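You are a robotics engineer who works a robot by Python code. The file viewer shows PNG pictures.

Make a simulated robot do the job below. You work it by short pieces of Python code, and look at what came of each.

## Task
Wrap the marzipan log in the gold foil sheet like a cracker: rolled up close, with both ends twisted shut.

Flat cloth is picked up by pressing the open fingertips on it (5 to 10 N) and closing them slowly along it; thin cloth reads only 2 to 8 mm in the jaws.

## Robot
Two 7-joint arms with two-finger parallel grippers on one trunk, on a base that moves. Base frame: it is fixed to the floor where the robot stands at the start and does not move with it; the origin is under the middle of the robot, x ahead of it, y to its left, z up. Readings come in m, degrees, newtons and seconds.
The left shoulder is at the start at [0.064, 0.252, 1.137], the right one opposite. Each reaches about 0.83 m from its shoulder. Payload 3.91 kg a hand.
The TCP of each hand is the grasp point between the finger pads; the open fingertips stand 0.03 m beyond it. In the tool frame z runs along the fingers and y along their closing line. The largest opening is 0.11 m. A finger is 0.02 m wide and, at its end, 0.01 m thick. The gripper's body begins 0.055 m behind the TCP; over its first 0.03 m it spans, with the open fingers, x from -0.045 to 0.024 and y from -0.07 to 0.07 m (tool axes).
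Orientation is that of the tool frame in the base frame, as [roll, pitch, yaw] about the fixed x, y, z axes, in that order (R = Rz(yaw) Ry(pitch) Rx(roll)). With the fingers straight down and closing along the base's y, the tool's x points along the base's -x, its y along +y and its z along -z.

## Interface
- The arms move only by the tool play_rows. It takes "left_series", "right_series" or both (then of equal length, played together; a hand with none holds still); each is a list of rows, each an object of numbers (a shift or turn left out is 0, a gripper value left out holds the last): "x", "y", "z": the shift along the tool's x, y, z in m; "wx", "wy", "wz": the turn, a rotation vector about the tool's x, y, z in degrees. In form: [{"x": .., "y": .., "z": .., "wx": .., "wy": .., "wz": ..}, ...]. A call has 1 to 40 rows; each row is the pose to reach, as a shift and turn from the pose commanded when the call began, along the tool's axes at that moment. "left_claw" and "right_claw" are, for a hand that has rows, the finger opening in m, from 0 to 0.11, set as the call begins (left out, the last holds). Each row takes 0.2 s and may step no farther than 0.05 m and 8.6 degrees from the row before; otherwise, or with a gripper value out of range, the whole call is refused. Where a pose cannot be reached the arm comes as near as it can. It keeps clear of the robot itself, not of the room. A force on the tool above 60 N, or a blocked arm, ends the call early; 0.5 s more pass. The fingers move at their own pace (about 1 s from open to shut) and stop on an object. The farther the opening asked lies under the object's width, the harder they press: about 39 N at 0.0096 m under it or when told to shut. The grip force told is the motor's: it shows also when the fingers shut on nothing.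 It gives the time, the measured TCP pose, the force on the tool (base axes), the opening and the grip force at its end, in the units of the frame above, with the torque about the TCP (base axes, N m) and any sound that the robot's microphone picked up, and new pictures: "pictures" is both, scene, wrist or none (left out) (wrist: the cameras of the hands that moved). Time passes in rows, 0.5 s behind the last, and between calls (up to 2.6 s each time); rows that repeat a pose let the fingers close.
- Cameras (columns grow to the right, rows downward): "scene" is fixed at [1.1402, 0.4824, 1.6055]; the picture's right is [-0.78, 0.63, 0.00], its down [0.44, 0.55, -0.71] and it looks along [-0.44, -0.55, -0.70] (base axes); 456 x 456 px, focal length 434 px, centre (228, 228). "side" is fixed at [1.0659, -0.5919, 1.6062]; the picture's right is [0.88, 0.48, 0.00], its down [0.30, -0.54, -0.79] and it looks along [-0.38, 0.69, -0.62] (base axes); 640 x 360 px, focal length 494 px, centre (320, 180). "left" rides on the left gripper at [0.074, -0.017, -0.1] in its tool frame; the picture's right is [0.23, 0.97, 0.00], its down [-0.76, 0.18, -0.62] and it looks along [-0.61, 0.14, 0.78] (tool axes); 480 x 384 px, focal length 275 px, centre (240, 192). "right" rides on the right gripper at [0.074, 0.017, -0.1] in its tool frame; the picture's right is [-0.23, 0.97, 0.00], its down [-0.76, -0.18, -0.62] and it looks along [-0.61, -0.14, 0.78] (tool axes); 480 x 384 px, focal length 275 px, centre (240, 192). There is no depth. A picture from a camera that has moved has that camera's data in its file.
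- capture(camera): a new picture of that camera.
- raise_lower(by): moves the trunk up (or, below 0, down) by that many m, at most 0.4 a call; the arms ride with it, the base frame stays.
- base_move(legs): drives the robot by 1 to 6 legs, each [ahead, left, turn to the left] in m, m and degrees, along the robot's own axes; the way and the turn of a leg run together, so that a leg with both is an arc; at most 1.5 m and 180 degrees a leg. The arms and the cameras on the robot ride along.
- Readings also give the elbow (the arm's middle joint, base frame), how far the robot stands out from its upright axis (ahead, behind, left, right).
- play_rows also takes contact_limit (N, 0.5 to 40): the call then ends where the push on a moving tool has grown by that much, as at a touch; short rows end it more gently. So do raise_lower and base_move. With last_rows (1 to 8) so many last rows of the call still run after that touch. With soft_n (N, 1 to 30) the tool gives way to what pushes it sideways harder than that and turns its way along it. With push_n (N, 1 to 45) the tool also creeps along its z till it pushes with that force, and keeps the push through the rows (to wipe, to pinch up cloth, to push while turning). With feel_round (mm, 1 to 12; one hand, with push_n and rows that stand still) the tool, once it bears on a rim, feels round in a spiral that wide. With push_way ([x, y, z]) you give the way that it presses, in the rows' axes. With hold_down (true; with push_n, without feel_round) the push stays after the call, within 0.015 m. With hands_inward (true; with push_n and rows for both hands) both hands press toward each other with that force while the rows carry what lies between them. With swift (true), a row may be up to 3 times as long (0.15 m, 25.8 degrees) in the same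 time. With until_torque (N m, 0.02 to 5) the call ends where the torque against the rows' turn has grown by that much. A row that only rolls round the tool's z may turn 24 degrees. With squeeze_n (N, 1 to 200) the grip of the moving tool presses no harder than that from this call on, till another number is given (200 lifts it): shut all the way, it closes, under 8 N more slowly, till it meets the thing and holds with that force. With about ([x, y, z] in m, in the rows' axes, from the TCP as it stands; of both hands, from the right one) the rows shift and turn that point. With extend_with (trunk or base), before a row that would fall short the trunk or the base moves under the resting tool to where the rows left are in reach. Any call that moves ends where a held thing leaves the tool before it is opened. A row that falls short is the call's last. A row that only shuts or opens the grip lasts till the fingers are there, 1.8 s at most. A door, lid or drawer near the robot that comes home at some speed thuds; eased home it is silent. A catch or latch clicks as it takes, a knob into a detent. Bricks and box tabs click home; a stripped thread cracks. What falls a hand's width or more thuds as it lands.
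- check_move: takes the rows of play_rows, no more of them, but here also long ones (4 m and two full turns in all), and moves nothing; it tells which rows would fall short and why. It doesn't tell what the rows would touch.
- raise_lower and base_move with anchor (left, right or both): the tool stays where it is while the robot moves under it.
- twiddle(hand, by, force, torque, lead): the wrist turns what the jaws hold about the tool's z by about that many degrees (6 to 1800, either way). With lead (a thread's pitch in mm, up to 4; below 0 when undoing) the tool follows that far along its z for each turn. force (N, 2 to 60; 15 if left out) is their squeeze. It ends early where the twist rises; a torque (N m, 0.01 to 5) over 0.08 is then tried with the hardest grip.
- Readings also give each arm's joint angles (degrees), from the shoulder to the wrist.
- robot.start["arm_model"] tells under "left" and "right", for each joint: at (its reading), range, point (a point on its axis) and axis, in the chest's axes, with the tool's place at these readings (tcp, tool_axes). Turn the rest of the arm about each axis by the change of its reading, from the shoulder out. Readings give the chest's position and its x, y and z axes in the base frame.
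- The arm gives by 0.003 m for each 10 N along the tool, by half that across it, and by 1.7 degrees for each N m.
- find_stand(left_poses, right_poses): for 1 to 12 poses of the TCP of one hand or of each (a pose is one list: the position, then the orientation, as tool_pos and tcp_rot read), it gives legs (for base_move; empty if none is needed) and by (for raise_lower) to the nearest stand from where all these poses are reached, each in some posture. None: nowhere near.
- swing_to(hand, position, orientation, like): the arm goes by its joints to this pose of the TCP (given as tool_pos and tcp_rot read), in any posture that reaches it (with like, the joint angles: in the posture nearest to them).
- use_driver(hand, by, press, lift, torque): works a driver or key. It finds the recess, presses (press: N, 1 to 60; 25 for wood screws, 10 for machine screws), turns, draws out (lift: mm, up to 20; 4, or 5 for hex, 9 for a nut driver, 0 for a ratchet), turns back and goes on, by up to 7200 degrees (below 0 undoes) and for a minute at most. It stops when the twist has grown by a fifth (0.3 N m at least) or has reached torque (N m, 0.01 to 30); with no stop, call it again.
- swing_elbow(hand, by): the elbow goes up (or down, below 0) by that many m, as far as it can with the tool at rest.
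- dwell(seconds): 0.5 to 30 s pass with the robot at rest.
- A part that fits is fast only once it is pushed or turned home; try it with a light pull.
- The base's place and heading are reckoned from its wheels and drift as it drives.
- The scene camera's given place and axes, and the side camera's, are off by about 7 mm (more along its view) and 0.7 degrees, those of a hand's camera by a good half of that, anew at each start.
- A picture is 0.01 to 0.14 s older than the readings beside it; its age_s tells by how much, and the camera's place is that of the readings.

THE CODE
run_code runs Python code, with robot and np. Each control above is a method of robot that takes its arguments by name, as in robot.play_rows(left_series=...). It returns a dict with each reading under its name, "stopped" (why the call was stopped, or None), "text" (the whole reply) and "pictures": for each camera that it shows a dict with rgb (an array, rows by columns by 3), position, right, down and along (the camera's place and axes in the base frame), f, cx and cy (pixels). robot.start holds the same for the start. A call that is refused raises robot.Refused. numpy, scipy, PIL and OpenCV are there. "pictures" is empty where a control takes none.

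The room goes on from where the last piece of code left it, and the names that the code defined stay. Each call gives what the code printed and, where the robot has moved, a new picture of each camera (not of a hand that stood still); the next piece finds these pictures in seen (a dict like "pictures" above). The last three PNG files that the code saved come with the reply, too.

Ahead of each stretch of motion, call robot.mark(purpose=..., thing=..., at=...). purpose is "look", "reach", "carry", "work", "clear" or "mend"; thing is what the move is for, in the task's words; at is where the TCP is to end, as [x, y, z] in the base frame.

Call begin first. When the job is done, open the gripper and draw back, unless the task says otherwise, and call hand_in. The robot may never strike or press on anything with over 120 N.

Request:
begin()

```text
The code runs in /workdir/runs/start0.
time_s: 0.0
left_tool_pos: [0.4156, 0.1205, 1.2175]
left_tcp_rot: [-179.9, 0.1, 180.0]
left_contact_force: [-0.5, -0.5, 0.2]
left_moment: [0.04, 0.03, 0.01]
left_finger_gap: 0.11
left_gripper_force: 0.1
left_joint angles: [142.7, 28.9, -74.5, 98.6, -61.3, 112.4, -101.3]
left_elbow: [0.3337, 0.3864, 1.2785]
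right_tool_pos: [0.3892, -0.1877, 1.1462]
right_tcp_rot: [-179.9, 0.1, 180.0]
right_contact_force: [-0.6, 0.1, 1.2]
right_moment: [0.0, -0.02, 0.03]
right_finger_gap: 0.1098
right_gripper_force: 0.1
right_joint angles: [127.1, 42.0, -64.2, 116.7, -66.6, 114.8, -98.3]
right_elbow: [0.3217, -0.4546, 1.1983]
trunk travel left (down, up): [-0.4, 0.114]
robot x, y, heading: [0.0005, -0.0004, -0.1]
stands out: [0.46, 0.291, 0.458, 0.529]
chest position: [0.0455, 0.001, 1.1454]
chest axes: [[0.8926, 0.0, -0.4508], [0.0, 1.0, 0.0], [0.4508, 0.0, 0.8926]]
at 0 s; pictures: scene, right, left, side
```

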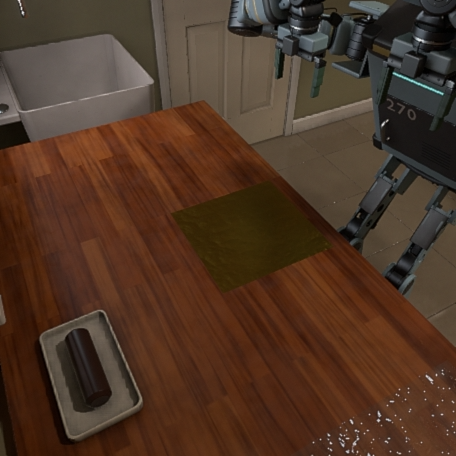

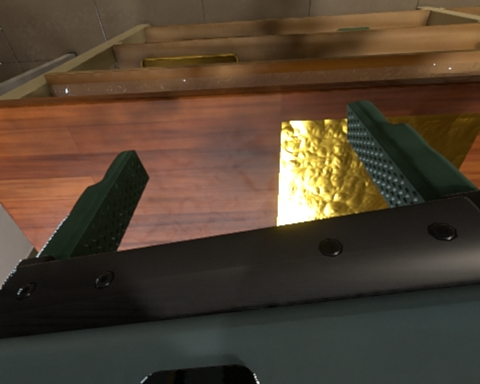

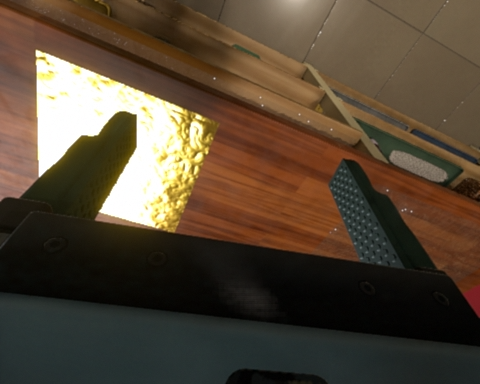

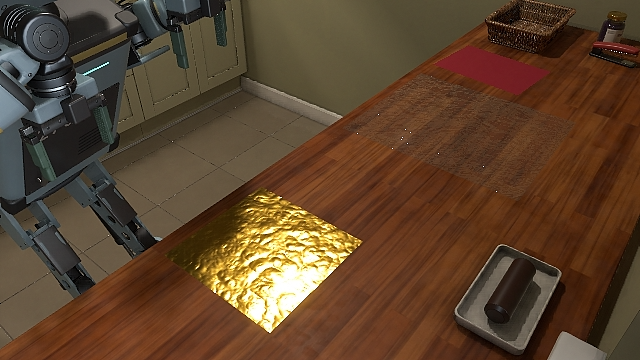

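```python
import numpy as np, cv2
from PIL import Image
print(robot.start.keys())
for k,v in robot.start['pictures'].items():
    print(k,{a:b for a,b in v.items() if a!='rgb'})
print(robot.start['arm_model'])
def up(img,box,s,name):
    x0,y0,x1,y1=box
    im=Image.fromarray(img[y0:y1,x0:x1]).resize(((x1-x0)*s,(y1-y0)*s),Image.BICUBIC)
    im.save(name)
P=robot.start['pictures']
up(P['scene']['rgb'],(0,150,456,456),3,'a.png')
up(P['side']['rgb'],(140,150,640,360),3,'b.png')
```

```text
dict_keys(['stopped', 'text', 'time_s', 'left_tool_pos', 'left_tcp_rot', 'left_contact_force', 'left_moment', 'left_finger_gap', 'left_gripper_force', 'left_joint angles', 'left_elbow', 'right_tool_pos', 'right_tcp_rot', 'right_contact_force', 'right_moment', 'right_finger_gap', 'right_gripper_force', 'right_joint angles', 'right_elbow', 'trunk travel left (down, up)', 'robot x, y, heading', 'stands out', 'chest position', 'chest axes', 'pictures', 'arm_model'])
scene {'position': array([1.1402, 0.4824, 1.6055]), 'right': array([-0.7801,  0.6257,  0.    ]), 'down': array([ 0.4405,  0.5492, -0.7102]), 'along': array([-0.4444, -0.554 , -0.704 ]), 'f': 433.9, 'cx': 228.0, 'cy': 228.0, 'age_s': 0.094}
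right {'position': array([ 0.3162, -0.1703,  1.2466]), 'right': array([0.2275, 0.9737, 0.    ]), 'down': array([ 0.7625, -0.1782,  0.622 ]), 'along': array([ 0.6057, -0.1415, -0.7829]), 'f': 275.2, 'cx': 240.0, 'cy': 192.0, 'age_s': 0.038}
left {'position': array([0.341 , 0.1017, 1.3184]), 'right': array([-0.2275,  0.9738, -0.0027]), 'down': array([0.7606, 0.1794, 0.624 ]), 'along': array([ 0.608 ,  0.1399, -0.7815]), 'f': 275.2, 'cx': 240.0, 'cy': 192.0, 'age_s': 0.021}
side {'position': array([ 1.0659, -0.5919,  1.6062]), 'right': array([0.8772, 0.4801, 0.    ]), 'down': array([ 0.2958, -0.5404, -0.7877]), 'along': array([-0.3782,  0.691 , -0.616 ]), 'f': 494.5, 'cx': 320.0, 'cy': 180.0, 'age_s': 0.096}
{'left': {'at': [142.69, 28.87, -74.5, 98.57, -61.32, 112.39, -101.3], 'range': [[-66.0, 170.0], [-23.0, 147.0], [-147.0, 147.0], [2.0, 144.0], [-164.0, 164.0], [-115.0, 115.0], [-172.0, 172.0]], 'point': [[0.02, 0.182, 0.0], [0.02, 0.252, 0.0], [0.073, 0.3002, 0.0695], [0.1987, 0.3874, 0.2478], [0.2138, 0.3088, 0.3123], [0.2116, 0.1195, 0.4005], [0.2365, 0.1195, 0.3515]], 'axis': [[0.0, -1.0, 0.0], [-0.7954, 0.0, 0.6061], [-0.5308, -0.4829, -0.6965], [0.8446, -0.234, -0.4815], [0.0103, 0.9064, -0.4223], [0.8749, 0.1963, 0.4427], [-0.4516, 0.0007, 0.8922]], 'slides': [False, False, False, False, False, False, False], 'tcp': [0.2974, 0.1194, 0.231], 'tool_axes': [[-0.8922, -0.0004, -0.4516], [0.0, 1.0, -0.0008], [0.4516, -0.0007, -0.8922]]}, 'right': {'at': [127.15, 42.04, -64.2, 116.73, -66.61, 114.78, -98.31], 'range': [[-66.0, 170.0], [-23.0, 147.0], [-147.0, 147.0], [2.0, 144.0], [-164.0, 164.0], [-115.0, 115.0], [-172.0, 172.0]], 'point': [[0.02, -0.182, 0.0], [0.02, -0.252, 0.0], [0.0791, -0.3189, 0.0448], [0.2236, -0.4548, 0.1706], [0.2353, -0.3754, 0.2348], [0.2203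, -0.1877, 0.3253], [0.2451, -0.1877, 0.2762]], 'axis': [[0.0, -1.0, 0.0], [0.6038, 0.0, -0.7971], [0.592, -0.6696, 0.4485], [-0.776, -0.3232, 0.5417], [-0.0717, 0.8984, 0.4333], [-0.8832, 0.1447, -0.4461], [0.4508, 0.0001, -0.8926]], 'slides': [False, False, False, False, False, False, False], 'tcp': [0.306, -0.1877, 0.1557], 'tool_axes': [[-0.8926, 0.0001, -0.4508], [0.0, 1.0, 0.0001], [0.4508, 0.0001, -0.8926]]}}
at 0 s; pictures: a.png, b.png
```

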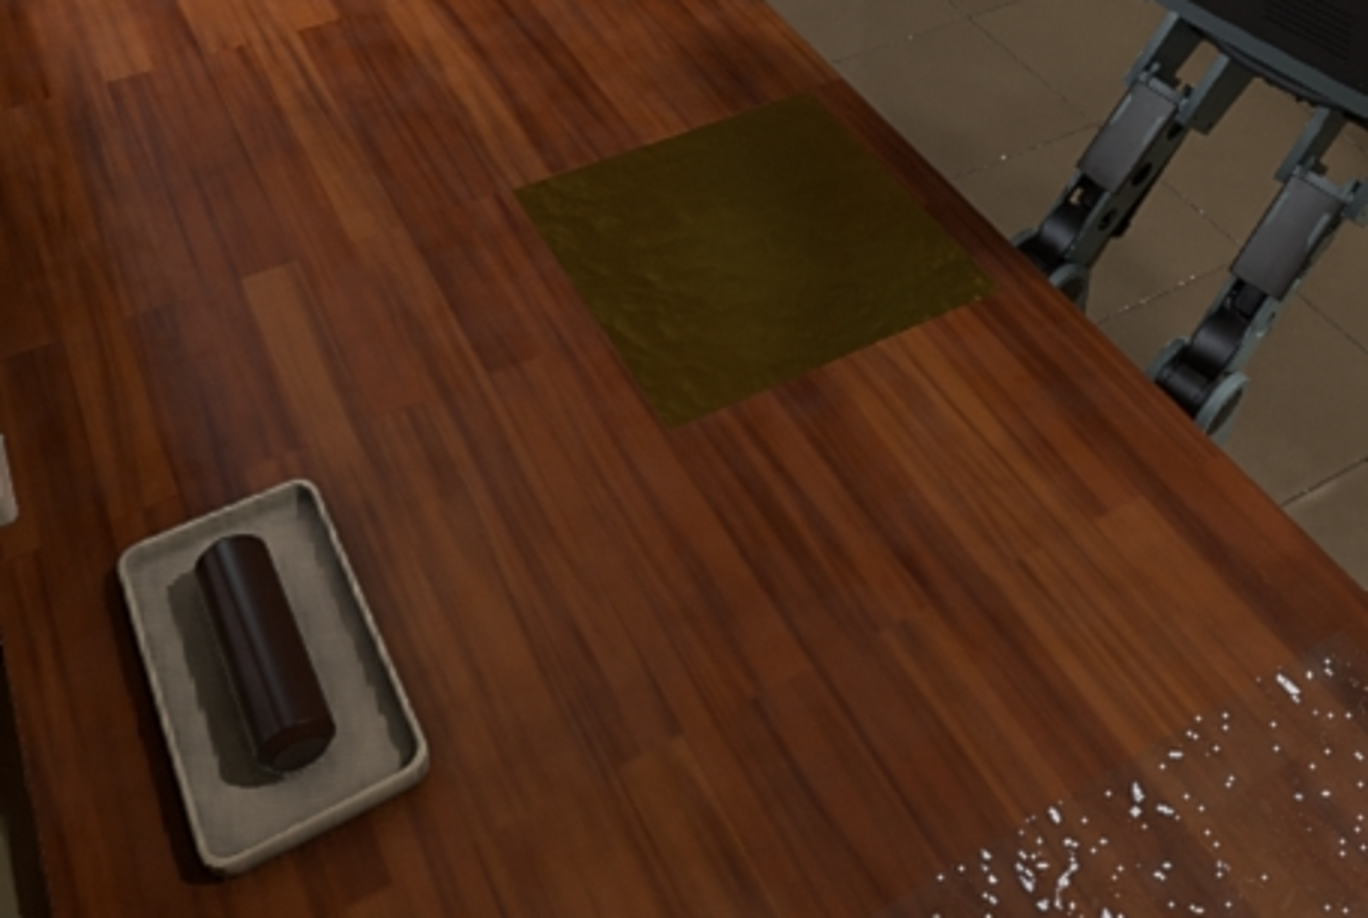

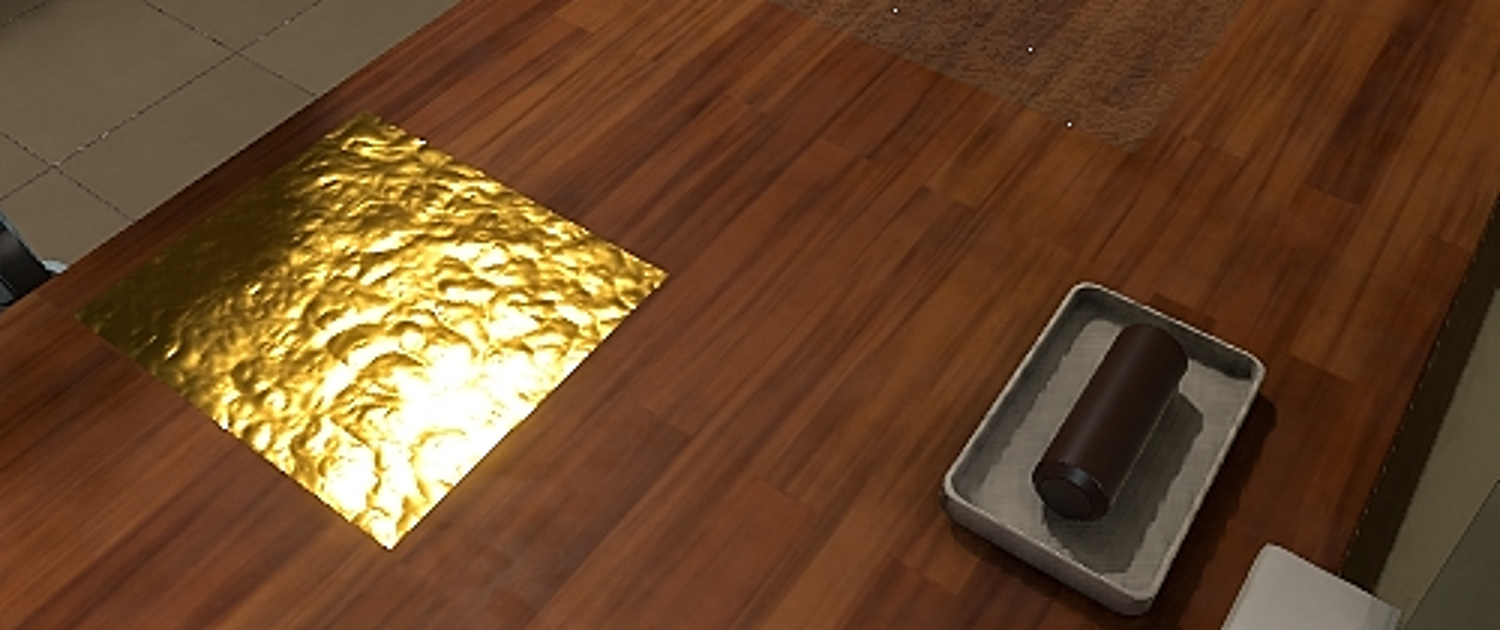

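```python
def ray(c,u,v):
    d=c['along']+c['right']*(u-c['cx'])/c['f']+c['down']*(v-c['cy'])/c['f']
    return np.array(c['position']),d/np.linalg.norm(d)
def tri(*rs):
    A=np.zeros((3,3));b=np.zeros(3)
    for p,d in rs:
        M=np.eye(3)-np.outer(d,d);A+=M;b+=M@p
    x=np.linalg.solve(A,b)
    return x,[round(float(np.linalg.norm(np.cross(x-p,d))),4) for p,d in rs]
def onz(c,u,v,z):
    p,d=ray(c,u,v);return p+d*(z-p[2])/d[2]
def proj(c,x):
    q=np.array(x)-c['position'];z=q@c['along']
    return np.array([c['cx']+c['f']*(q@c['right'])/z,c['cy']+c['f']*(q@c['down'])/z])
np.set_printoptions(precision=4,suppress=True)
A=lambda u,v:(u/3,v/3+150)
B=lambda u,v:(u/3+140,v/3+150)
pairs={'nr':((812,91),(75,316)),'nl':((998,291),(366,111)),'fl':((673,431),(668,273)),'fr':((513,190),(390,549))}
for k,(a,b) in pairs.items():
    print(k,tri(ray(P['scene'],*A(*a)),ray(P['side'],*B(*b))))
# wrist cams
print('left cam', [ (k,tri(ray(P['scene'],*A(*pairs[k][0])),ray(P['side'],*B(*pairs[k][1])),ray(P['left'],*uv))) for k,uv in {'nr':(36,50),'nl':(220,124)}.items()])
print('right', tri(ray(P['scene'],*A(*pairs['nr'][0])),ray(P['side'],*B(*pairs['nr'][1])),ray(P['right'],281,121)))
up(P['scene']['rgb'],(25,295,155,450),7,'a.png')
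up(P['side']['rgb'],(440,230,580,360),7,'b.png')
```

```text
nr (array([ 0.4838, -0.1502,  0.8926]), [0.0058, 0.0058])
nl (array([0.5359, 0.1135, 0.8949]), [0.0087, 0.0087])
fl (array([0.8092, 0.0661, 0.8982]), [0.0069, 0.0069])
fr (array([ 0.7623, -0.2016,  0.8972]), [0.0055, 0.0055])
left cam [('nr', (array([ 0.4865, -0.1522,  0.8963]), [0.0074, 0.0055, 0.004])), ('nl', (array([0.5371, 0.1132, 0.896 ]), [0.0086, 0.009, 0.0009]))]
right (array([ 0.4832, -0.1508,  0.892 ]), [0.0058, 0.0058, 0.0009])
at 0 s; pictures: a.png, b.png
```

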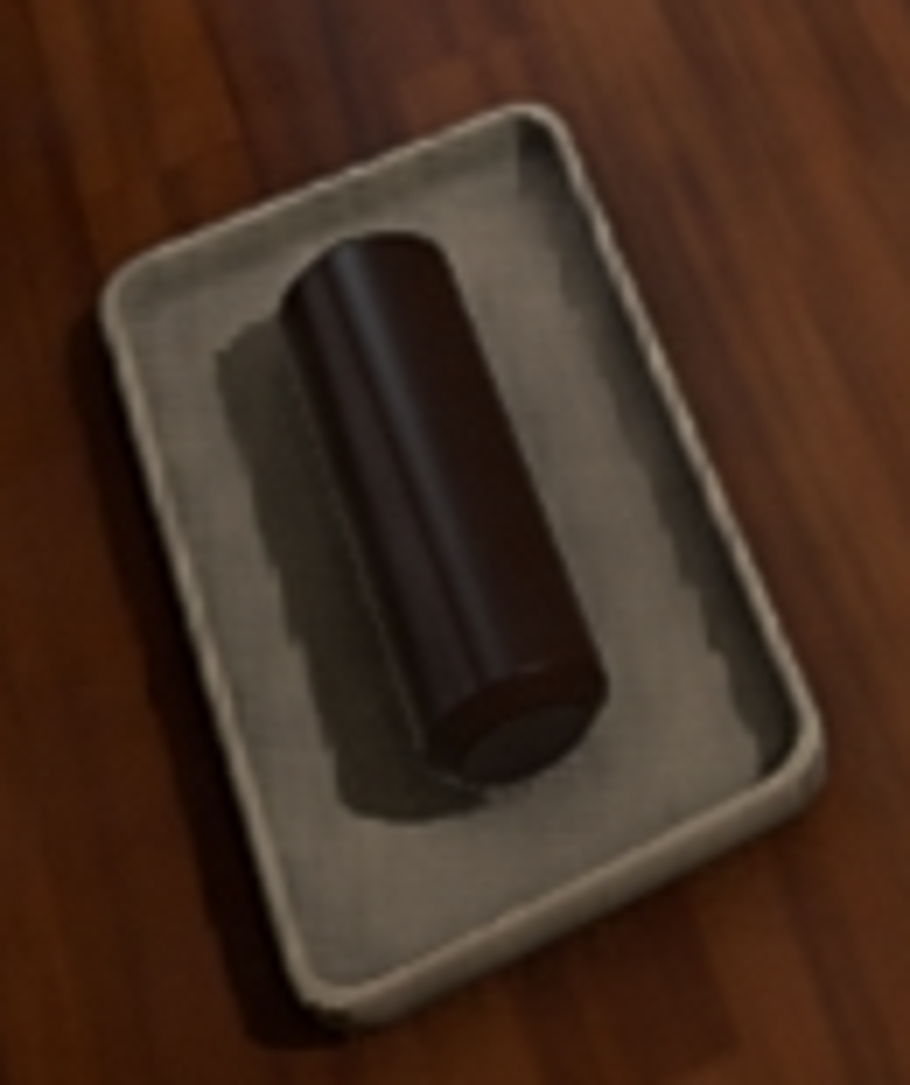

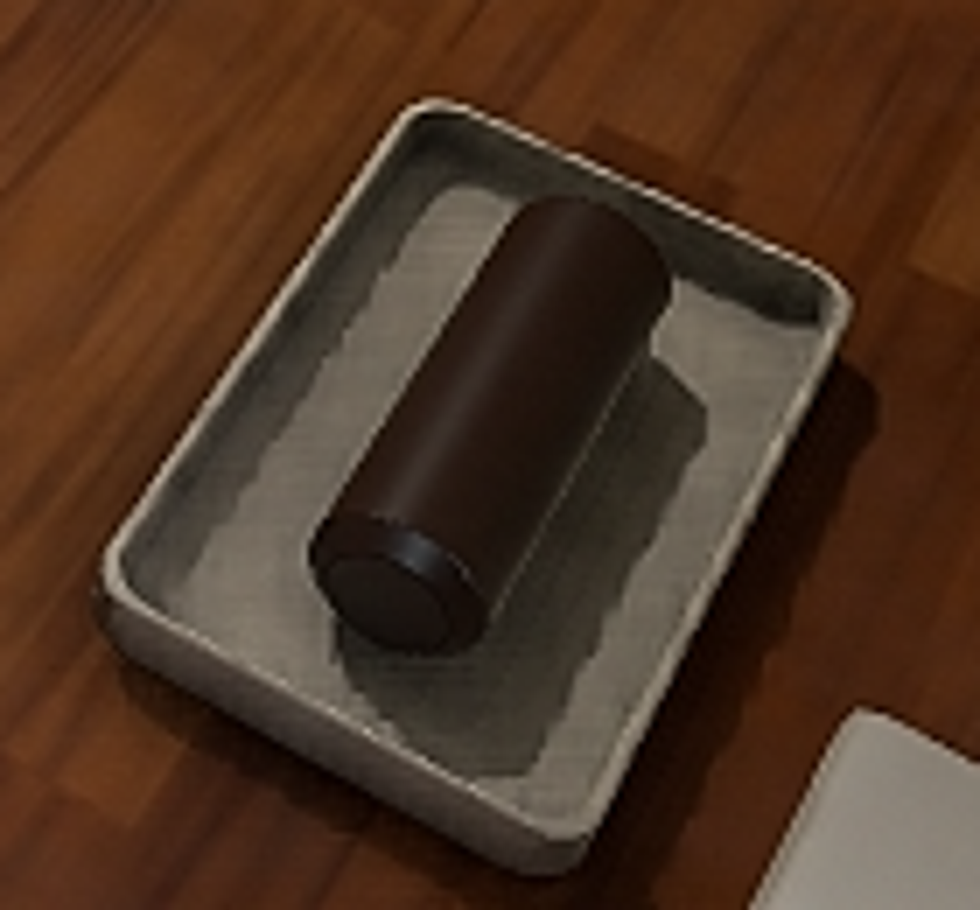

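```python
A2=lambda u,v:(u/7+25,v/7+295)
B2=lambda u,v:(u/7+440,v/7+230)
tp={'nr':((540,103),(105,570)),'nl':((822,745),(425,100)),'fl':((320,1005),(850,295)),'fr':((105,285),(565,840))}
for k,(a,b) in tp.items():
    print(k,tri(ray(P['scene'],*A2(*a)),ray(P['side'],*B2(*b))))
from scipy.optimize import least_squares
# silhouette lines
def plane(c,p1,p2):
    o,d1=ray(c,*p1);_,d2=ray(c,*p2);n=np.cross(d1,d2);n/=np.linalg.norm(n);return o,n
pl=[plane(P['scene'],A2(283,320),A2(420,745)),plane(P['scene'],A2(447,255),A2(607,680)),plane(P['side'],B2(515,215),B2(312,535)),plane(P['side'],B2(670,300),B2(487,625))]
def res(x):
    cx,cz,yaw,r=x
    c=np.array([cx,0.1,cz]);d=np.array([-np.sin(yaw),np.cos(yaw),0])
    out=[]
    for o,n in pl:
        for s in(-.06,.06): out.append(abs((c+s*d-o)@n)-r)
    return out
s=least_squares(res,[1.05,0.92,0,0.025]);print(s.x,np.degrees(s.x[2]),s.fun)
z=s.x[1]
print(onz(P['scene'],*A2(525,742),z),onz(P['side'],*B2(387,600),z))
# table edge
for cam,pts in (('scene',[A(770,0),A(1368,605)]),('side',[B(0,308),B(460,0)])):
    print([onz(P[cam],*p,0.895) for p in pts])
```

```text
nr (array([ 1.0232, -0.0321,  0.9239]), [0.007, 0.007])
nl (array([1.0543, 0.1656, 0.9218]), [0.0067, 0.0067])
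fl (array([1.1672, 0.1479, 0.9221]), [0.007, 0.007])
fr (array([ 1.1349, -0.0518,  0.9219]), [0.0076, 0.0076])
[ 1.1051  1.0105 -0.1648  0.0182] -9.44438478930251 [-0.0004  0.0004  0.0002 -0.0002 -0.0001  0.0002  0.0005 -0.0004]
[1.1169 0.1692 1.0105] [ 1.0759 -0.0816  1.0105]
[array([ 0.4312, -0.2713,  0.895 ]), array([0.5689, 0.4286, 0.895 ])]
[array([ 0.4302, -0.1673,  0.895 ]), array([0.5109, 0.2816, 0.895 ])]
at 0 s; pictures: none, as the robot has not moved
```

```python
for zc in (0.92,0.925):
    def res2(x): return res([x[0],zc,x[1],x[2]])
    s=least_squares(res2,[1.05,0,0.025]);print(s.x,np.degrees(s.x[1]),s.fun)
    print(onz(P['scene'],*A2(525,742),zc),onz(P['side'],*B2(387,600),zc))
    print('far ends',onz(P['scene'],*A2(365,290),zc),onz(P['side'],*B2(592,258),zc))
for k in ('scene','side'):
    r=robot.capture(camera=k)
print(r.keys())
up(P['side']['rgb'],(0,0,640,360),2,'b.png')
up(P['scene']['rgb'],(0,0,456,456),2,'a.png')
```

```text
[ 1.1019 -0.1648  0.0211] -9.444386752437467 [ 0.0072  0.0079 -0.0076 -0.008   0.0076  0.008  -0.0072 -0.008 ]
[1.1134 0.1216 0.92  ] [ 1.0774 -0.0041  0.92  ]
far ends [ 1.0911 -0.0109  0.92  ] [1.0992 0.131  0.92  ]
[ 1.1021 -0.1648  0.021 ] -9.444386427221431 [ 0.0068  0.0075 -0.0071 -0.0075  0.0072  0.0075 -0.0067 -0.0076]
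[1.1136 0.1242 0.925 ] [ 1.0773 -0.0084  0.925 ]
far ends [ 1.0915 -0.0073  0.925 ] [1.099  0.1257 0.925 ]
dict_keys(['stopped', 'text', 'taken', 'pictures'])
at 0 s; pictures: b.png, a.png
```

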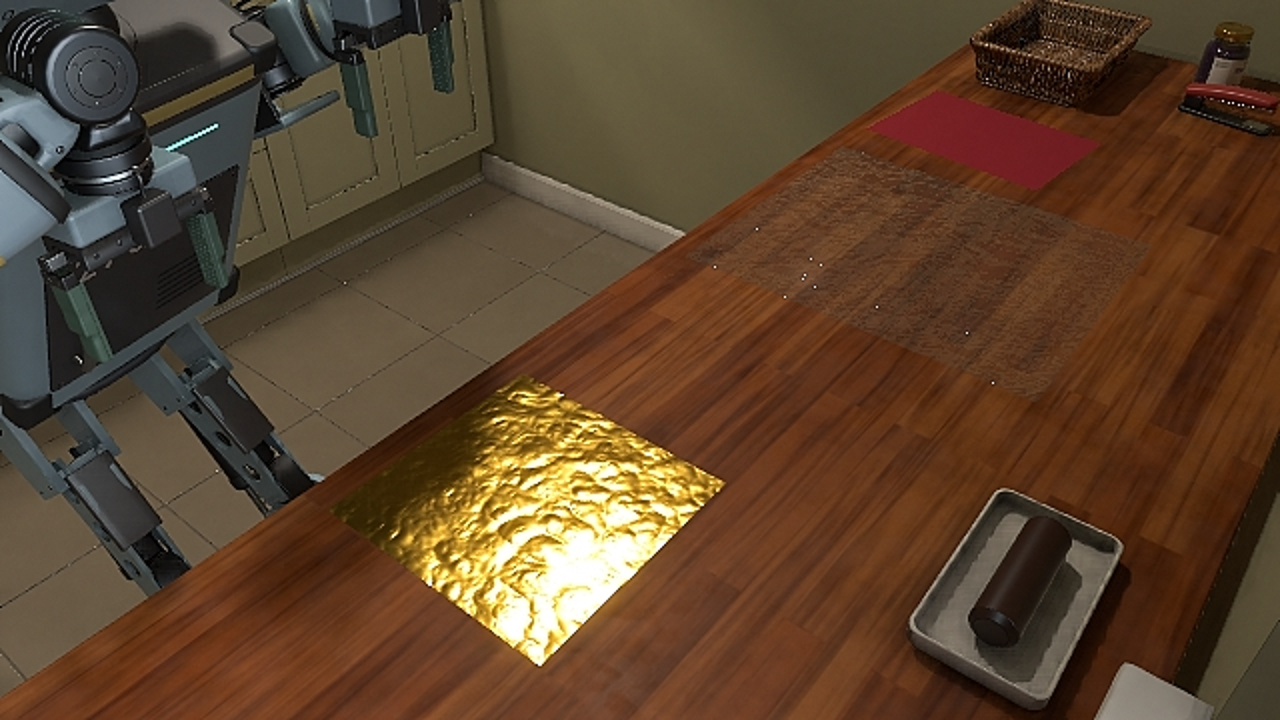

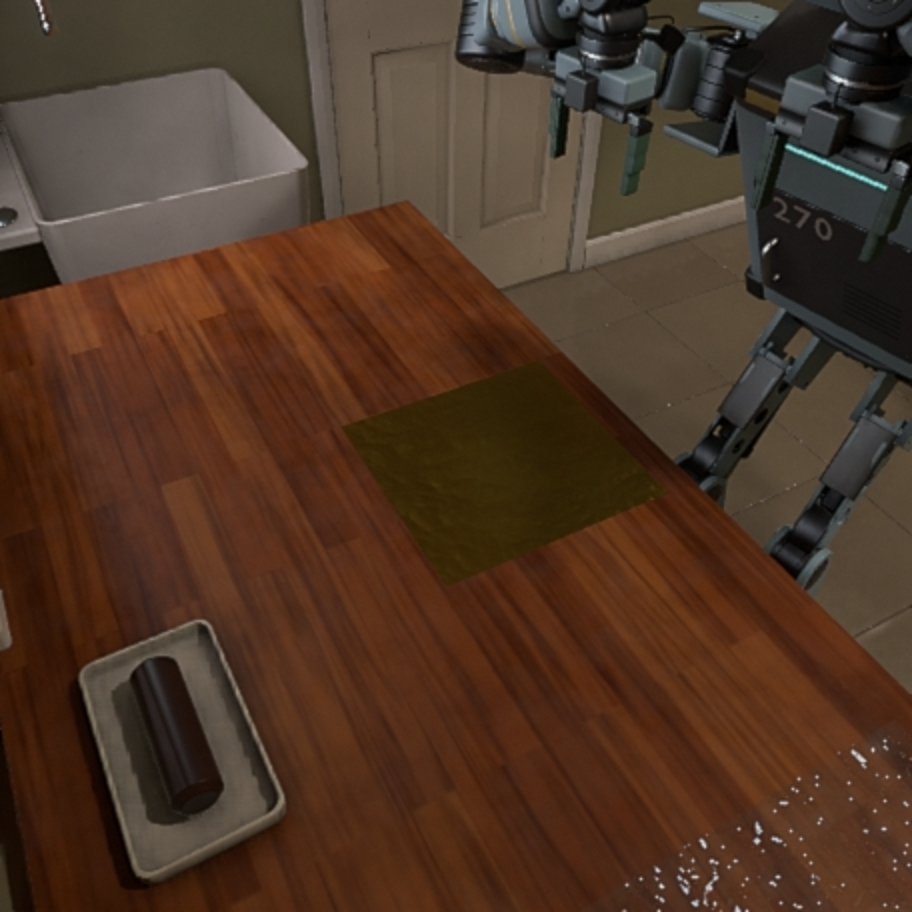

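```python
from scipy.spatial.transform import Rotation as Rot
def R_of(rpy): return Rot.from_euler('xyz',rpy,degrees=True).as_matrix()
def rpy_of(R): return Rot.from_matrix(R).as_euler('xyz',degrees=True)
yawT=np.radians(-10.7)
U=np.array([np.cos(yawT),np.sin(yawT),0]);V=np.array([-np.sin(yawT),np.cos(yawT),0]);Z=np.array([0,0,1.])
def Rzy(z,y):
    z=np.array(z,float);z/=np.linalg.norm(z);y=np.array(y,float);y=y-z*(y@z);y/=np.linalg.norm(y)
    return np.column_stack([np.cross(y,z),y,z])
logc=np.array([1.095,0.058,0.921])
for tilt in (0,15,25,40):
  for sg in (1,-1):
    t=np.radians(tilt);z=-Z*np.cos(t)+U*np.sin(t)
    R=Rzy(z,sg*U);p=logc-z*0.018
    for h in ('left','right'):
        r=robot.find_stand(**{h+'_poses':[list(p)+list(rpy_of(R))]})
        print(tilt,sg,h,r['text'])
```

```text
0 1 left legs: None
by: None
0 1 right legs: None
by: None
0 -1 left legs: None
by: None
0 -1 right legs: None
by: None
15 1 left legs: [[0.225, 0.225, 0.0], [0.0, 0.0, -90.0]]
by: 0.0
15 1 right legs: [[0.225, 0.225, 0.0], [0.0, 0.0, 60.0]]
by: 0.0
15 -1 left legs: [[0.225, 0.225, 0.0], [0.0, 0.0, -90.0]]
by: 0.0
15 -1 right legs: [[0.225, 0.225, 0.0], [0.0, 0.0, 60.0]]
by: 0.0
25 1 left legs: [[0.225, 0.225, 0.0], [0.0, 0.0, -90.0]]
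by: 0.0
25 1 right legs: [[0.225, 0.225, 0.0], [0.0, 0.0, 60.0]]
by: 0.0
25 -1 left legs: [[0.225, 0.225, 0.0], [0.0, 0.0, -90.0]]
by: 0.0
25 -1 right legs: [[0.225, 0.225, 0.0], [0.0, 0.0, 60.0]]
by: 0.0
40 1 left legs: [[0.225, 0.225, 0.0], [0.0, 0.0, -60.0]]
by: -0.1
40 1 right legs: [[0.225, 0.225, 0.0], [0.0, 0.0, 60.0]]
by: 0.0
40 -1 left legs: [[0.225, 0.225, 0.0], [0.0, 0.0, -60.0]]
by: -0.1
40 -1 right legs: [[0.225, 0.225, 0.0], [0.0, 0.0, 60.0]]
by: 0.0
at 0 s; pictures: scene, side
```

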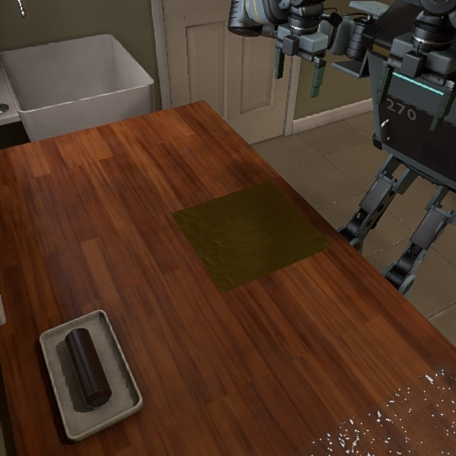

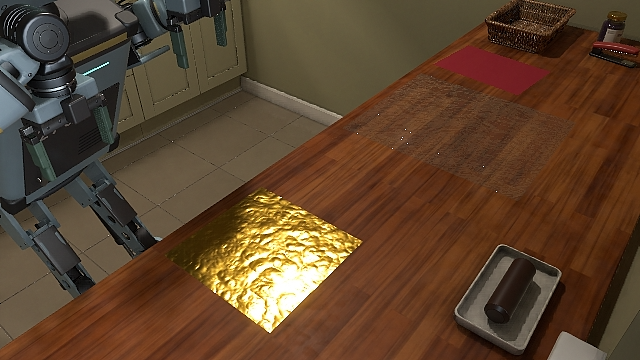

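```python
t=np.radians(25);z=-Z*np.cos(t)+U*np.sin(t);R=Rzy(z,U)
for back in (0.35,0.3,0.25,0.2,0.15,0.12,0.09,0.06,0.03,0):
    p=logc-z*0.024-U*back
    for h in ('left','right'):
        r=robot.find_stand(**{h+'_poses':[list(p)+list(rpy_of(R))]})
        print(back,h,r['text'].replace('\n',' '))
S0=robot.start
def rows_to(p0,R0,poses):
    out=[]
    for p,R in poses:
        d=R0.T@(np.array(p)-p0);w=Rot.from_matrix(R0.T@R).as_rotvec(degrees=True)
        out.append(dict(x=float(d[0]),y=float(d[1]),z=float(d[2]),wx=float(w[0]),wy=float(w[1]),wz=float(w[2])))
    return out
p0=np.array(S0['left_tool_pos']);R0=R_of(S0['left_tcp_rot'])
for back in (0.3,0.2,0.1,0):
    print(robot.check_move(left_series=rows_to(p0,R0,[(logc-z*0.024-U*back,R)]))['text'])
```

```text
0.35 left legs: [[0.15, 0.0, 0.0]] by: 0.0
0.35 right legs: [[0.15, 0.15, 0.0]] by: 0.0
0.3 left legs: [[0.15, 0.0, 0.0]] by: 0.0
0.3 right legs: [[0.15, 0.075, 0.0], [0.0, 0.0, 15.0]] by: 0.0
0.25 left legs: [[0.15, 0.0, 0.0], [0.0, 0.0, -15.0]] by: 0.0
0.25 right legs: [[0.225, 0.225, 0.0]] by: 0.0
0.2 left legs: [[0.15, 0.0, 0.0], [0.0, 0.0, -30.0]] by: 0.0
0.2 right legs: [[0.15, 0.15, 0.0], [0.0, 0.0, 30.0]] by: 0.0
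0.15 left legs: [[0.15, -0.075, 0.0], [0.0, 0.0, -30.0]] by: -0.1
0.15 right legs: [[0.225, 0.225, 0.0], [0.0, 0.0, 15.0]] by: 0.0
0.12 left legs: [[0.15, 0.0, 0.0], [0.0, 0.0, -60.0]] by: 0.0
0.12 right legs: [[0.225, 0.225, 0.0], [0.0, 0.0, 30.0]] by: 0.0
0.09 left legs: [[0.15, 0.0, 0.0], [0.0, 0.0, -60.0]] by: 0.0
0.09 right legs: [[0.225, 0.225, 0.0], [0.0, 0.0, 30.0]] by: 0.0
0.06 left legs: [[0.225, 0.225, 0.0], [0.0, 0.0, -60.0]] by: 0.0
0.06 right legs: [[0.225, 0.225, 0.0], [0.0, 0.0, 60.0]] by: 0.0
0.03 left legs: [[0.225, 0.225, 0.0], [0.0, 0.0, -90.0]] by: 0.0
0.03 right legs: [[0.225, 0.225, 0.0], [0.0, 0.0, 60.0]] by: 0.0
0 left legs: [[0.225, 0.225, 0.0], [0.0, 0.0, -90.0]] by: 0.0
0 right legs: [[0.225, 0.225, 0.0], [0.0, 0.0, 60.0]] by: 0.0
left hand would fall short: row 1 (row 1: joint 7 at its end (1 is at the shoulder); short by 0.233 m and 52.0 degrees; no clear posture reaches the last pose from here; it does with the base 0.1 m ahead and 0.0 to the left; it does with the tool turned by [-6.0, -29.0, 0.0] degrees about the base axes; with extend_with the robot looks for a place from which the rows are in reach)
left hand would fall short: row 1 (row 1: joint 7 at its end (1 is at the shoulder); short by 0.307 m and 57.0 degrees; no clear posture reaches the last pose from here; it does with the base 0.2 m ahead and 0.0 to the left; with extend_with the robot looks for a place from which the rows are in reach)
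left hand would fall short: row 1 (row 1: joint 7 at its end (1 is at the shoulder); short by 0.387 m and 62.0 degrees; no clear posture reaches the last pose from here; it does with the base 0.3 m ahead and 0.0 to the left; with extend_with the robot looks for a place from which the rows are in reach)
left hand would fall short: row 1 (row 1: joint 7 at its end (1 is at the shoulder); short by 0.472 m and 68.0 degrees; no clear posture reaches the last pose from here; it does with the base 0.45 m ahead and 0.0 to the left; with extend_with the robot looks for a place from which the rows are in reach)
at 0 s; pictures: scene, side
```

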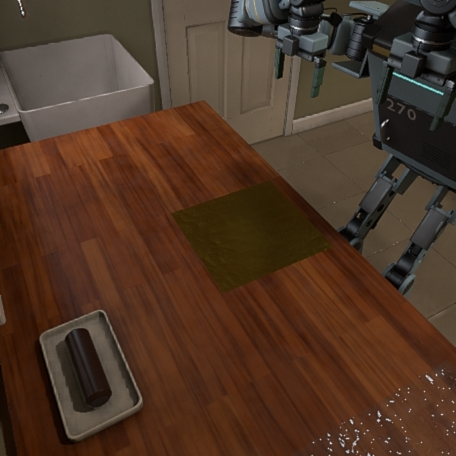

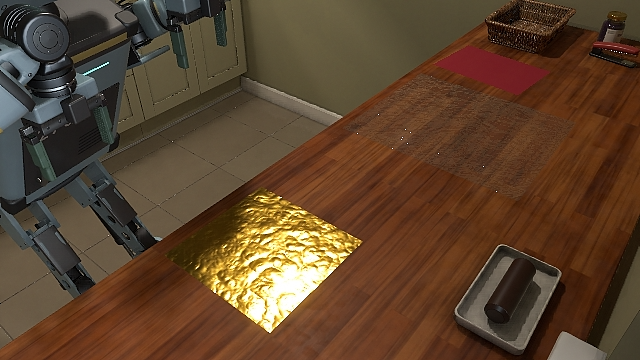

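```python
AM=robot.start['arm_model']
def fk(h,q,full=False):
    m=AM[h];R=np.eye(3);t=np.zeros(3);pts=[];axs=[]
    for i in range(7):
        a=np.array(m['axis'][i]);a=a/np.linalg.norm(a);p=np.array(m['point'][i])
        pts.append(R@p+t);axs.append(R@a)
        Ri=Rot.from_rotvec(a*np.radians(q[i]-m['at'][i])).as_matrix()
        t=R@(p-Ri@p)+t;R=R@Ri
    T=np.array(m['tool_axes']).T
    u_,s_,vt=np.linalg.svd(T);T=u_@vt
    if full: return R@np.array(m['tcp'])+t,R@T,np.array(pts),np.array(axs)
    return R@np.array(m['tcp'])+t,R@T
def chest(S): return np.array(S['chest position']),np.array(S['chest axes']).T
C0=chest(S0)
for h in('left','right'):
    p,R=fk(h,S0[h+'_joint angles']);print(C0[0]+C0[1]@p,rpy_of(C0[1]@R))
def chest_at(x,y,hd,dz=0):
    Rz=Rot.from_euler('z',hd,degrees=True).as_matrix()
    return np.array([x,y,dz])+Rz@C0[0],Rz@C0[1]
def ik(h,p,R,C,q0,w=0.002,iters=150):
    pc=C[1].T@(np.array(p)-C[0]);Rc=C[1].T@R
    lo,hi=np.array(AM[h]['range']).T;lo=lo+2;hi=hi-2
    q=np.clip(np.array(q0,float),lo,hi)
    for it in range(iters):
        a,b,pts,axs=fk(h,q,True)
        e=np.r_[pc-a,0.3*Rot.from_matrix(Rc@b.T).as_rotvec()]
        if np.linalg.norm(e)<2e-4: break
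        J=np.vstack([np.cross(axs,a-pts).T,0.3*axs.T])
        free=np.ones(7,bool)
        for k in range(3):
            Jf=J*free
            dq=Jf.T@np.linalg.solve(Jf@Jf.T+w*np.eye(6)*min(1,np.linalg.norm(e)*20),e)
            dq=np.degrees(dq);m=np.abs(dq).max()
            if m>12:dq*=12/m
            bad=((q+dq<lo)&(q<=lo+1e-6))|((q+dq>hi)&(q>=hi-1e-6))
            if not bad.any():break
            free&=~bad
        q=np.clip(q+dq,lo,hi)
    return q,np.linalg.norm(e)
def world_pts(h,q,C):
    a,b,pts,axs=fk(h,q,True);return C[0]+pts@C[1].T
q=np.array(S0['left_joint angles'])
for q4 in (2,10,20,30,40,60,144):
    q[3]=q4;a,b,pts,axs=fk('left',q,True);print(q4,np.linalg.norm(pts[5]-pts[1]),np.linalg.norm(a-pts[5]))
def TW(u,v,z): return U*u+V*v+Z*z
def tw(p): return np.array([p@U,p@V,p[2]])
print(tw(logc))
for k,(a,b) in pairs.items(): print(k,tw(tri(ray(P['scene'],*A(*a)),ray(P['side'],*B(*b)))[0]))
for psi in (-30,-40,-50,-60):
  for bv in (0.05,0.12):
    b=TW(0.165,bv,0);C=chest_at(b[0],b[1],psi-10.7)
    for sg in(1,-1):
        R=Rzy(z,sg*U);q,e=ik('left',logc-z*0.024,R,C,S0['left_joint angles'])
        print(psi,bv,sg,q.round(0),round(e,4))
```

```text
[0.415  0.1206 1.2175] [-179.9687    0.0482 -179.9832]
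[ 0.3889 -0.1866  1.1462] [-179.9932   -0.0716 -179.9956]
2 0.6409481560291653 0.18997868301470047
10 0.6427930826895706 0.18997868301470044
20 0.6407027562297908 0.18997868301470042
30 0.6337441097079948 0.18997868301470044
40 0.6219703642574566 0.18997868301470053
60 0.5843740900095192 0.18997868301470044
144 0.25595719421779967 0.18997868301470042
[1.0652 0.2603 0.921 ]
nr [ 0.5033 -0.0578  0.8926]
nl [0.5056 0.211  0.8949]
fl [0.7828 0.2152 0.8982]
fr [ 0.7865 -0.0565  0.8972]
-30 0.05 1 [ 136.   56. -145.   78. -133.   33. -170.] 0.1541
-30 0.05 -1 [114.  49. -87.  34. -99.  64. -72.] 0.0
-30 0.12 1 [ 137.   49. -145.   79. -126.   37. -170.] 0.142
-30 0.12 -1 [ 114.   42.  -88.   33. -101.   65.  -66.] 0.0001
-40 0.05 1 [ 137.   71. -145.   80. -139.   36. -170.] 0.163
-40 0.05 -1 [116.  70. -93.  52. -98.  64. -66.] 0.0
-40 0.12 1 [ 140.   65. -145.   83. -132.   42. -170.] 0.146
-40 0.12 -1 [ 115.   64.  -92.   53. -102.   65.  -58.] 0.0
-50 0.05 1 [ -37.  142.  -58.   60. -118.  -44. -132.] 0.0001
-50 0.05 -1 [ 124.   88. -102.   60.  -98.   63.  -65.] 0.0
-50 0.12 1 [ 141.   79. -145.   83. -138.   45. -170.] 0.1625
-50 0.12 -1 [ 120.   83.  -99.   63. -101.   64.  -56.] 0.0
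-60 0.05 1 [ -27.  130.  -67.   63. -119.  -42. -138.] 0.0
-60 0.05 -1 [ 140.  105. -107.   63. -106.   69.  -70.] 0.0
-60 0.12 1 [ -31.  139.  -64.   68. -116.  -40. -134.] 0.0
-60 0.12 -1 [ 133.  100. -106.   68. -105.   68.  -59.] 0.0
at 0 s; pictures: none, as the robot has not moved
```

```python
from scipy.spatial.transform import Slerp
ST={'S':robot.start}
def upd(r):
    ST['S']={**ST['S'],**{k:v for k,v in r.items() if k not in('pictures',)}};return r
def pose(h): S=ST['S'];return np.array(S[h+'_tool_pos']),R_of(S[h+'_tcp_rot'])
def show(r,hs=('left','right')):
    S=ST['S'];print('t',S['time_s'],'stopped',r.get('stopped'))
    for h in hs:
        print(h,'uvz',tw(np.array(S[h+'_tool_pos'])),'rot',S[h+'_tcp_rot'],'F(uvz)',tw(np.array(S[h+'_contact_force'])).round(1),'M',tw(np.array(S[h+'_moment'])).round(2),'gap',S[h+'_finger_gap'],S[h+'_gripper_force'],'q',S[h+'_joint angles'])
    for l in r['text'].split('\n'):
        if not any(l.startswith(k) for k in('left_','right_','time_s','trunk','robot x','stands','chest')): print('  |',l)
def path(p0,R0,wps,vs=0.035,ws=7.0,n=None,ease=True):
    ps=[np.array(p0)]+[np.array(w[0]) for w in wps];Rs=[R0]+[w[1] for w in wps]
    c=[0]
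    for i in range(1,len(ps)):
        c.append(c[-1]+max(np.linalg.norm(ps[i]-ps[i-1])/vs,np.degrees(Rot.from_matrix(Rs[i-1].T@Rs[i]).magnitude())/ws,1e-6))
    c=np.array(c);T=c[-1]
    if n is None: n=max(1,int(np.ceil(T+(2 if ease and T>2 else 0))))
    if ease and n>4:
        wgt=np.ones(n);wgt[0]=wgt[-1]=1/3;wgt[1]=wgt[-2]=2/3
    else: wgt=np.ones(n)
    s=np.clip(np.cumsum(wgt)/wgt.sum()*T,0,T)
    sl=Slerp(c,Rot.from_matrix(np.array(Rs)))
    return [(np.array([np.interp(x,c,[p[k] for p in ps]) for k in range(3)]),sl(x).as_matrix()) for x in s]
b=TW(0.16,0.07,0);th=np.radians(-50)
leg=Rot.from_euler('z',-th/2).apply(b)/(np.sin(th/2)/(th/2))
print(b,leg)
robot.mark(purpose='reach',thing='marzipan log',at=[1.085,0.06,0.945])
r=upd(robot.base_move(legs=[[float(leg[0]),float(leg[1]),-50.0]]));print(r['text'])
```

```text
[0.1702 0.0391 0.    ] [0.1422 0.1108 0.    ]
time_s: 2.8
left_tool_pos: [0.5293, -0.2066, 1.2183]
left_tcp_rot: [-180.0, 0.0, 129.7]
left_contact_force: [-0.6, 0.0, -0.4]
left_moment: [0.0, -0.05, -0.01]
left_finger_gap: 0.11
left_gripper_force: 0.1
left_joint angles: [142.7, 28.9, -74.5, 98.6, -61.3, 112.4, -101.3]
left_elbow: [0.6818, 0.0264, 1.274]
right_tool_pos: [0.2754, -0.3821, 1.1466]
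right_tcp_rot: [-179.9, 0.0, 129.7]
right_contact_force: [-0.2, 0.2, 0.8]
right_moment: [0.01, -0.03, 0.0]
right_finger_gap: 0.1098
right_gripper_force: 0.0
right_joint angles: [127.1, 42.1, -64.2, 116.7, -66.6, 114.8, -98.3]
right_elbow: [0.0302, -0.4994, 1.1971]
trunk travel left (down, up): [-0.4, 0.114]
robot x, y, heading: [0.172, 0.0367, -50.1]
stands out: [0.46, 0.291, 0.458, 0.53]
chest position: [0.2009, 0.002, 1.1453]
chest axes: [[0.5703, -0.6869, -0.4504], [0.7695, 0.6386, 0.0004], [0.2874, -0.3469, 0.8928]]
at 3 s; pictures: scene, right, left, side
```

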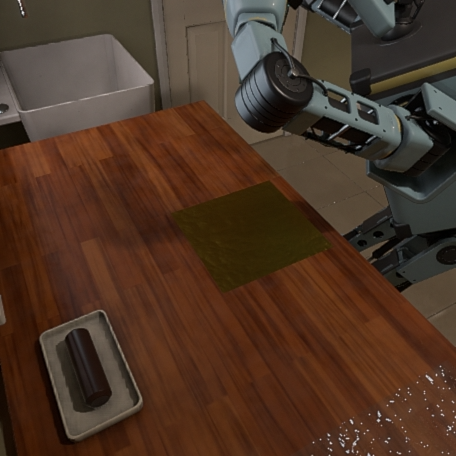

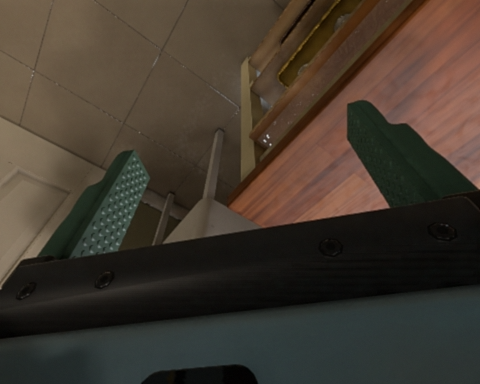

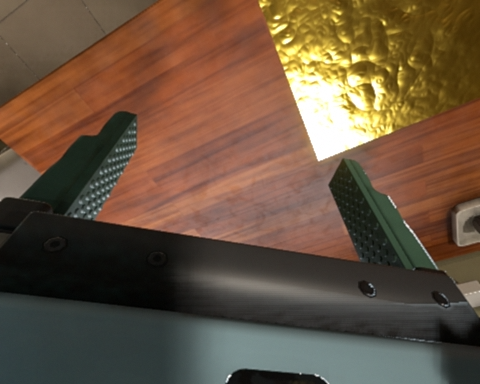

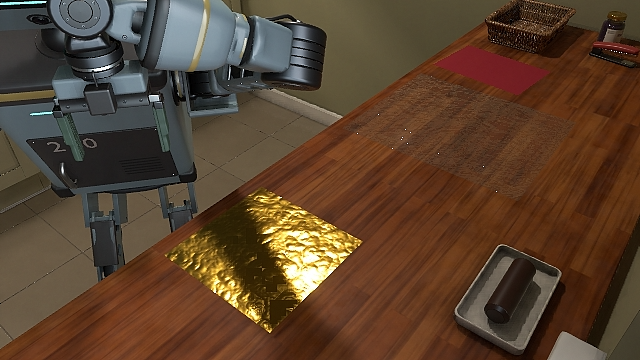

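```python
PICS=[seen]
def mv(h,wps,claw=None,vs=0.04,ws=7.5,n=None,ease=True,check=True,ref=None,hold=0,**kw):
    p0,R0=ref if ref is not None else pose(h)
    ps=path(p0,R0,wps,vs,ws,n,ease);ps+= [ps[-1]]*hold
    rows=rows_to(p0,R0,ps)
    if check:
        c=robot.check_move(**{h+'_series':rows})['text']
        if 'short' in c and 'fall short:' in c: print('NOT RUN:',c);return None
    a={h+'_series':rows}
    if claw is not None:a[h+'_claw']=claw
    r=upd(robot.play_rows(**a,**kw));CMD[h]=ps[-1];show(r,(h,));return r
CMD={}
t=np.radians(15);zg=-Z*np.cos(t)+U*np.sin(t)
Ul=np.array([np.cos(np.radians(-9.5)),np.sin(np.radians(-9.5)),0]);zg=-Z*np.cos(t)+Ul*np.sin(t)
Rg=Rzy(zg,-Ul)
pre=logc-zg*0.10
p0,R0=pose('left')
print(robot.check_move(left_series=rows_to(p0,R0,path(p0,R0,[(pre,Rg),(logc-zg*0.02,Rg)],0.04,7.5)))['text'])
robot.mark(purpose='reach',thing='marzipan log',at=list(map(float,logc-zg*0.02)))
r=mv('left',[(pre,Rg)],claw=0.068)
```

```text
every row is in reach
t 7.2 stopped None
left uvz [1.0394 0.2598 1.0151] rot [-165.0, 0.0, -99.5] F(uvz) [-0.7 -0.1  0.3] M [-0.01 -0.   -0.01] gap 0.0682 0.0 q [126.9, 62.1, -94.8, 40.4, -94.8, 82.0, -71.0]
  | left joints allow a turn about the tool's z of: [100.0, -240.0]
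at 7 s; pictures: scene, left, side
```

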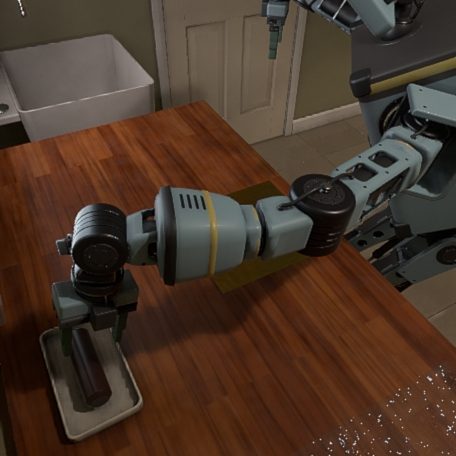

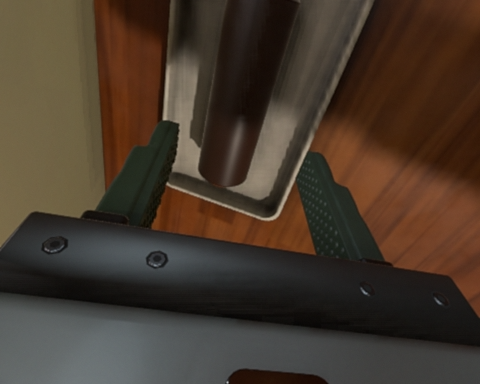

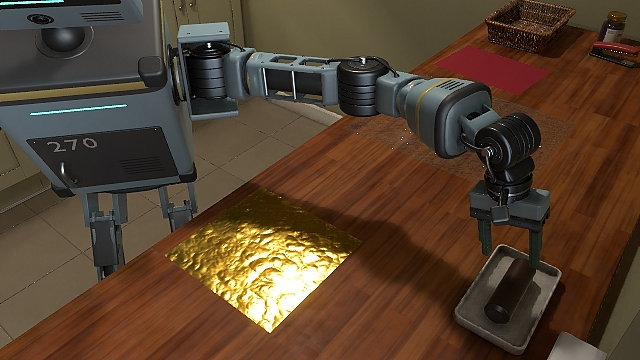

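```python
from PIL import ImageDraw
PICS.append(seen)
def finger_boxes(p,R,gap):
    out=[]
    for s in(1,-1):
        y0,y1=s*gap/2,s*(gap/2+0.01)
        c=[p+R@np.array([x,y,0.03]) for x,y in((.01,y0),(.01,y1),(-.01,y1),(-.01,y0),(.01,y0))]
        out.append(c)
        for x in(.01,-.01): out.append([p+R@np.array([x,y0,0.03]),p+R@np.array([x,y0,-0.03])])
    return out
def cyl(c,ax,r,L):
    ax=ax/np.linalg.norm(ax);a=np.cross(ax,Z);a/=np.linalg.norm(a);b=np.cross(a,ax)
    return [[c+ax*s*L/2+r*(a*np.cos(t)+b*np.sin(t)) for t in np.linspace(0,2*np.pi,25)] for s in(-1,1)]
def ov(c,box,s,lines,name,gain=1.0):
    x0,y0,x1,y1=box
    img=c['rgb'][y0:y1,x0:x1].astype(float)/255
    img=(np.clip(img**(1/gain),0,1)*255).astype(np.uint8)
    im=Image.fromarray(img).resize(((x1-x0)*s,(y1-y0)*s),Image.BICUBIC);d=ImageDraw.Draw(im)
    for L in lines:
        pts=[tuple((proj(c,p)-[x0,y0])*s) for p in L];d.line(pts,fill=(0,255,255),width=1)
    im.save(name)
Vl=np.cross(Z,Ul)
L=finger_boxes(*pose('left'),0.068)+cyl(logc,Vl,0.021,0.125)
ov(seen['left'],(80,0,420,260),3,L,'a.png',1.4)
ov(seen['side'],(440,170,580,360),5,L,'b.png',1.4)
ov(seen['scene'],(25,270,165,450),5,L,'c.png',1.6)
```

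```text
at 7 s; pictures: a.png, b.png, c.png
```

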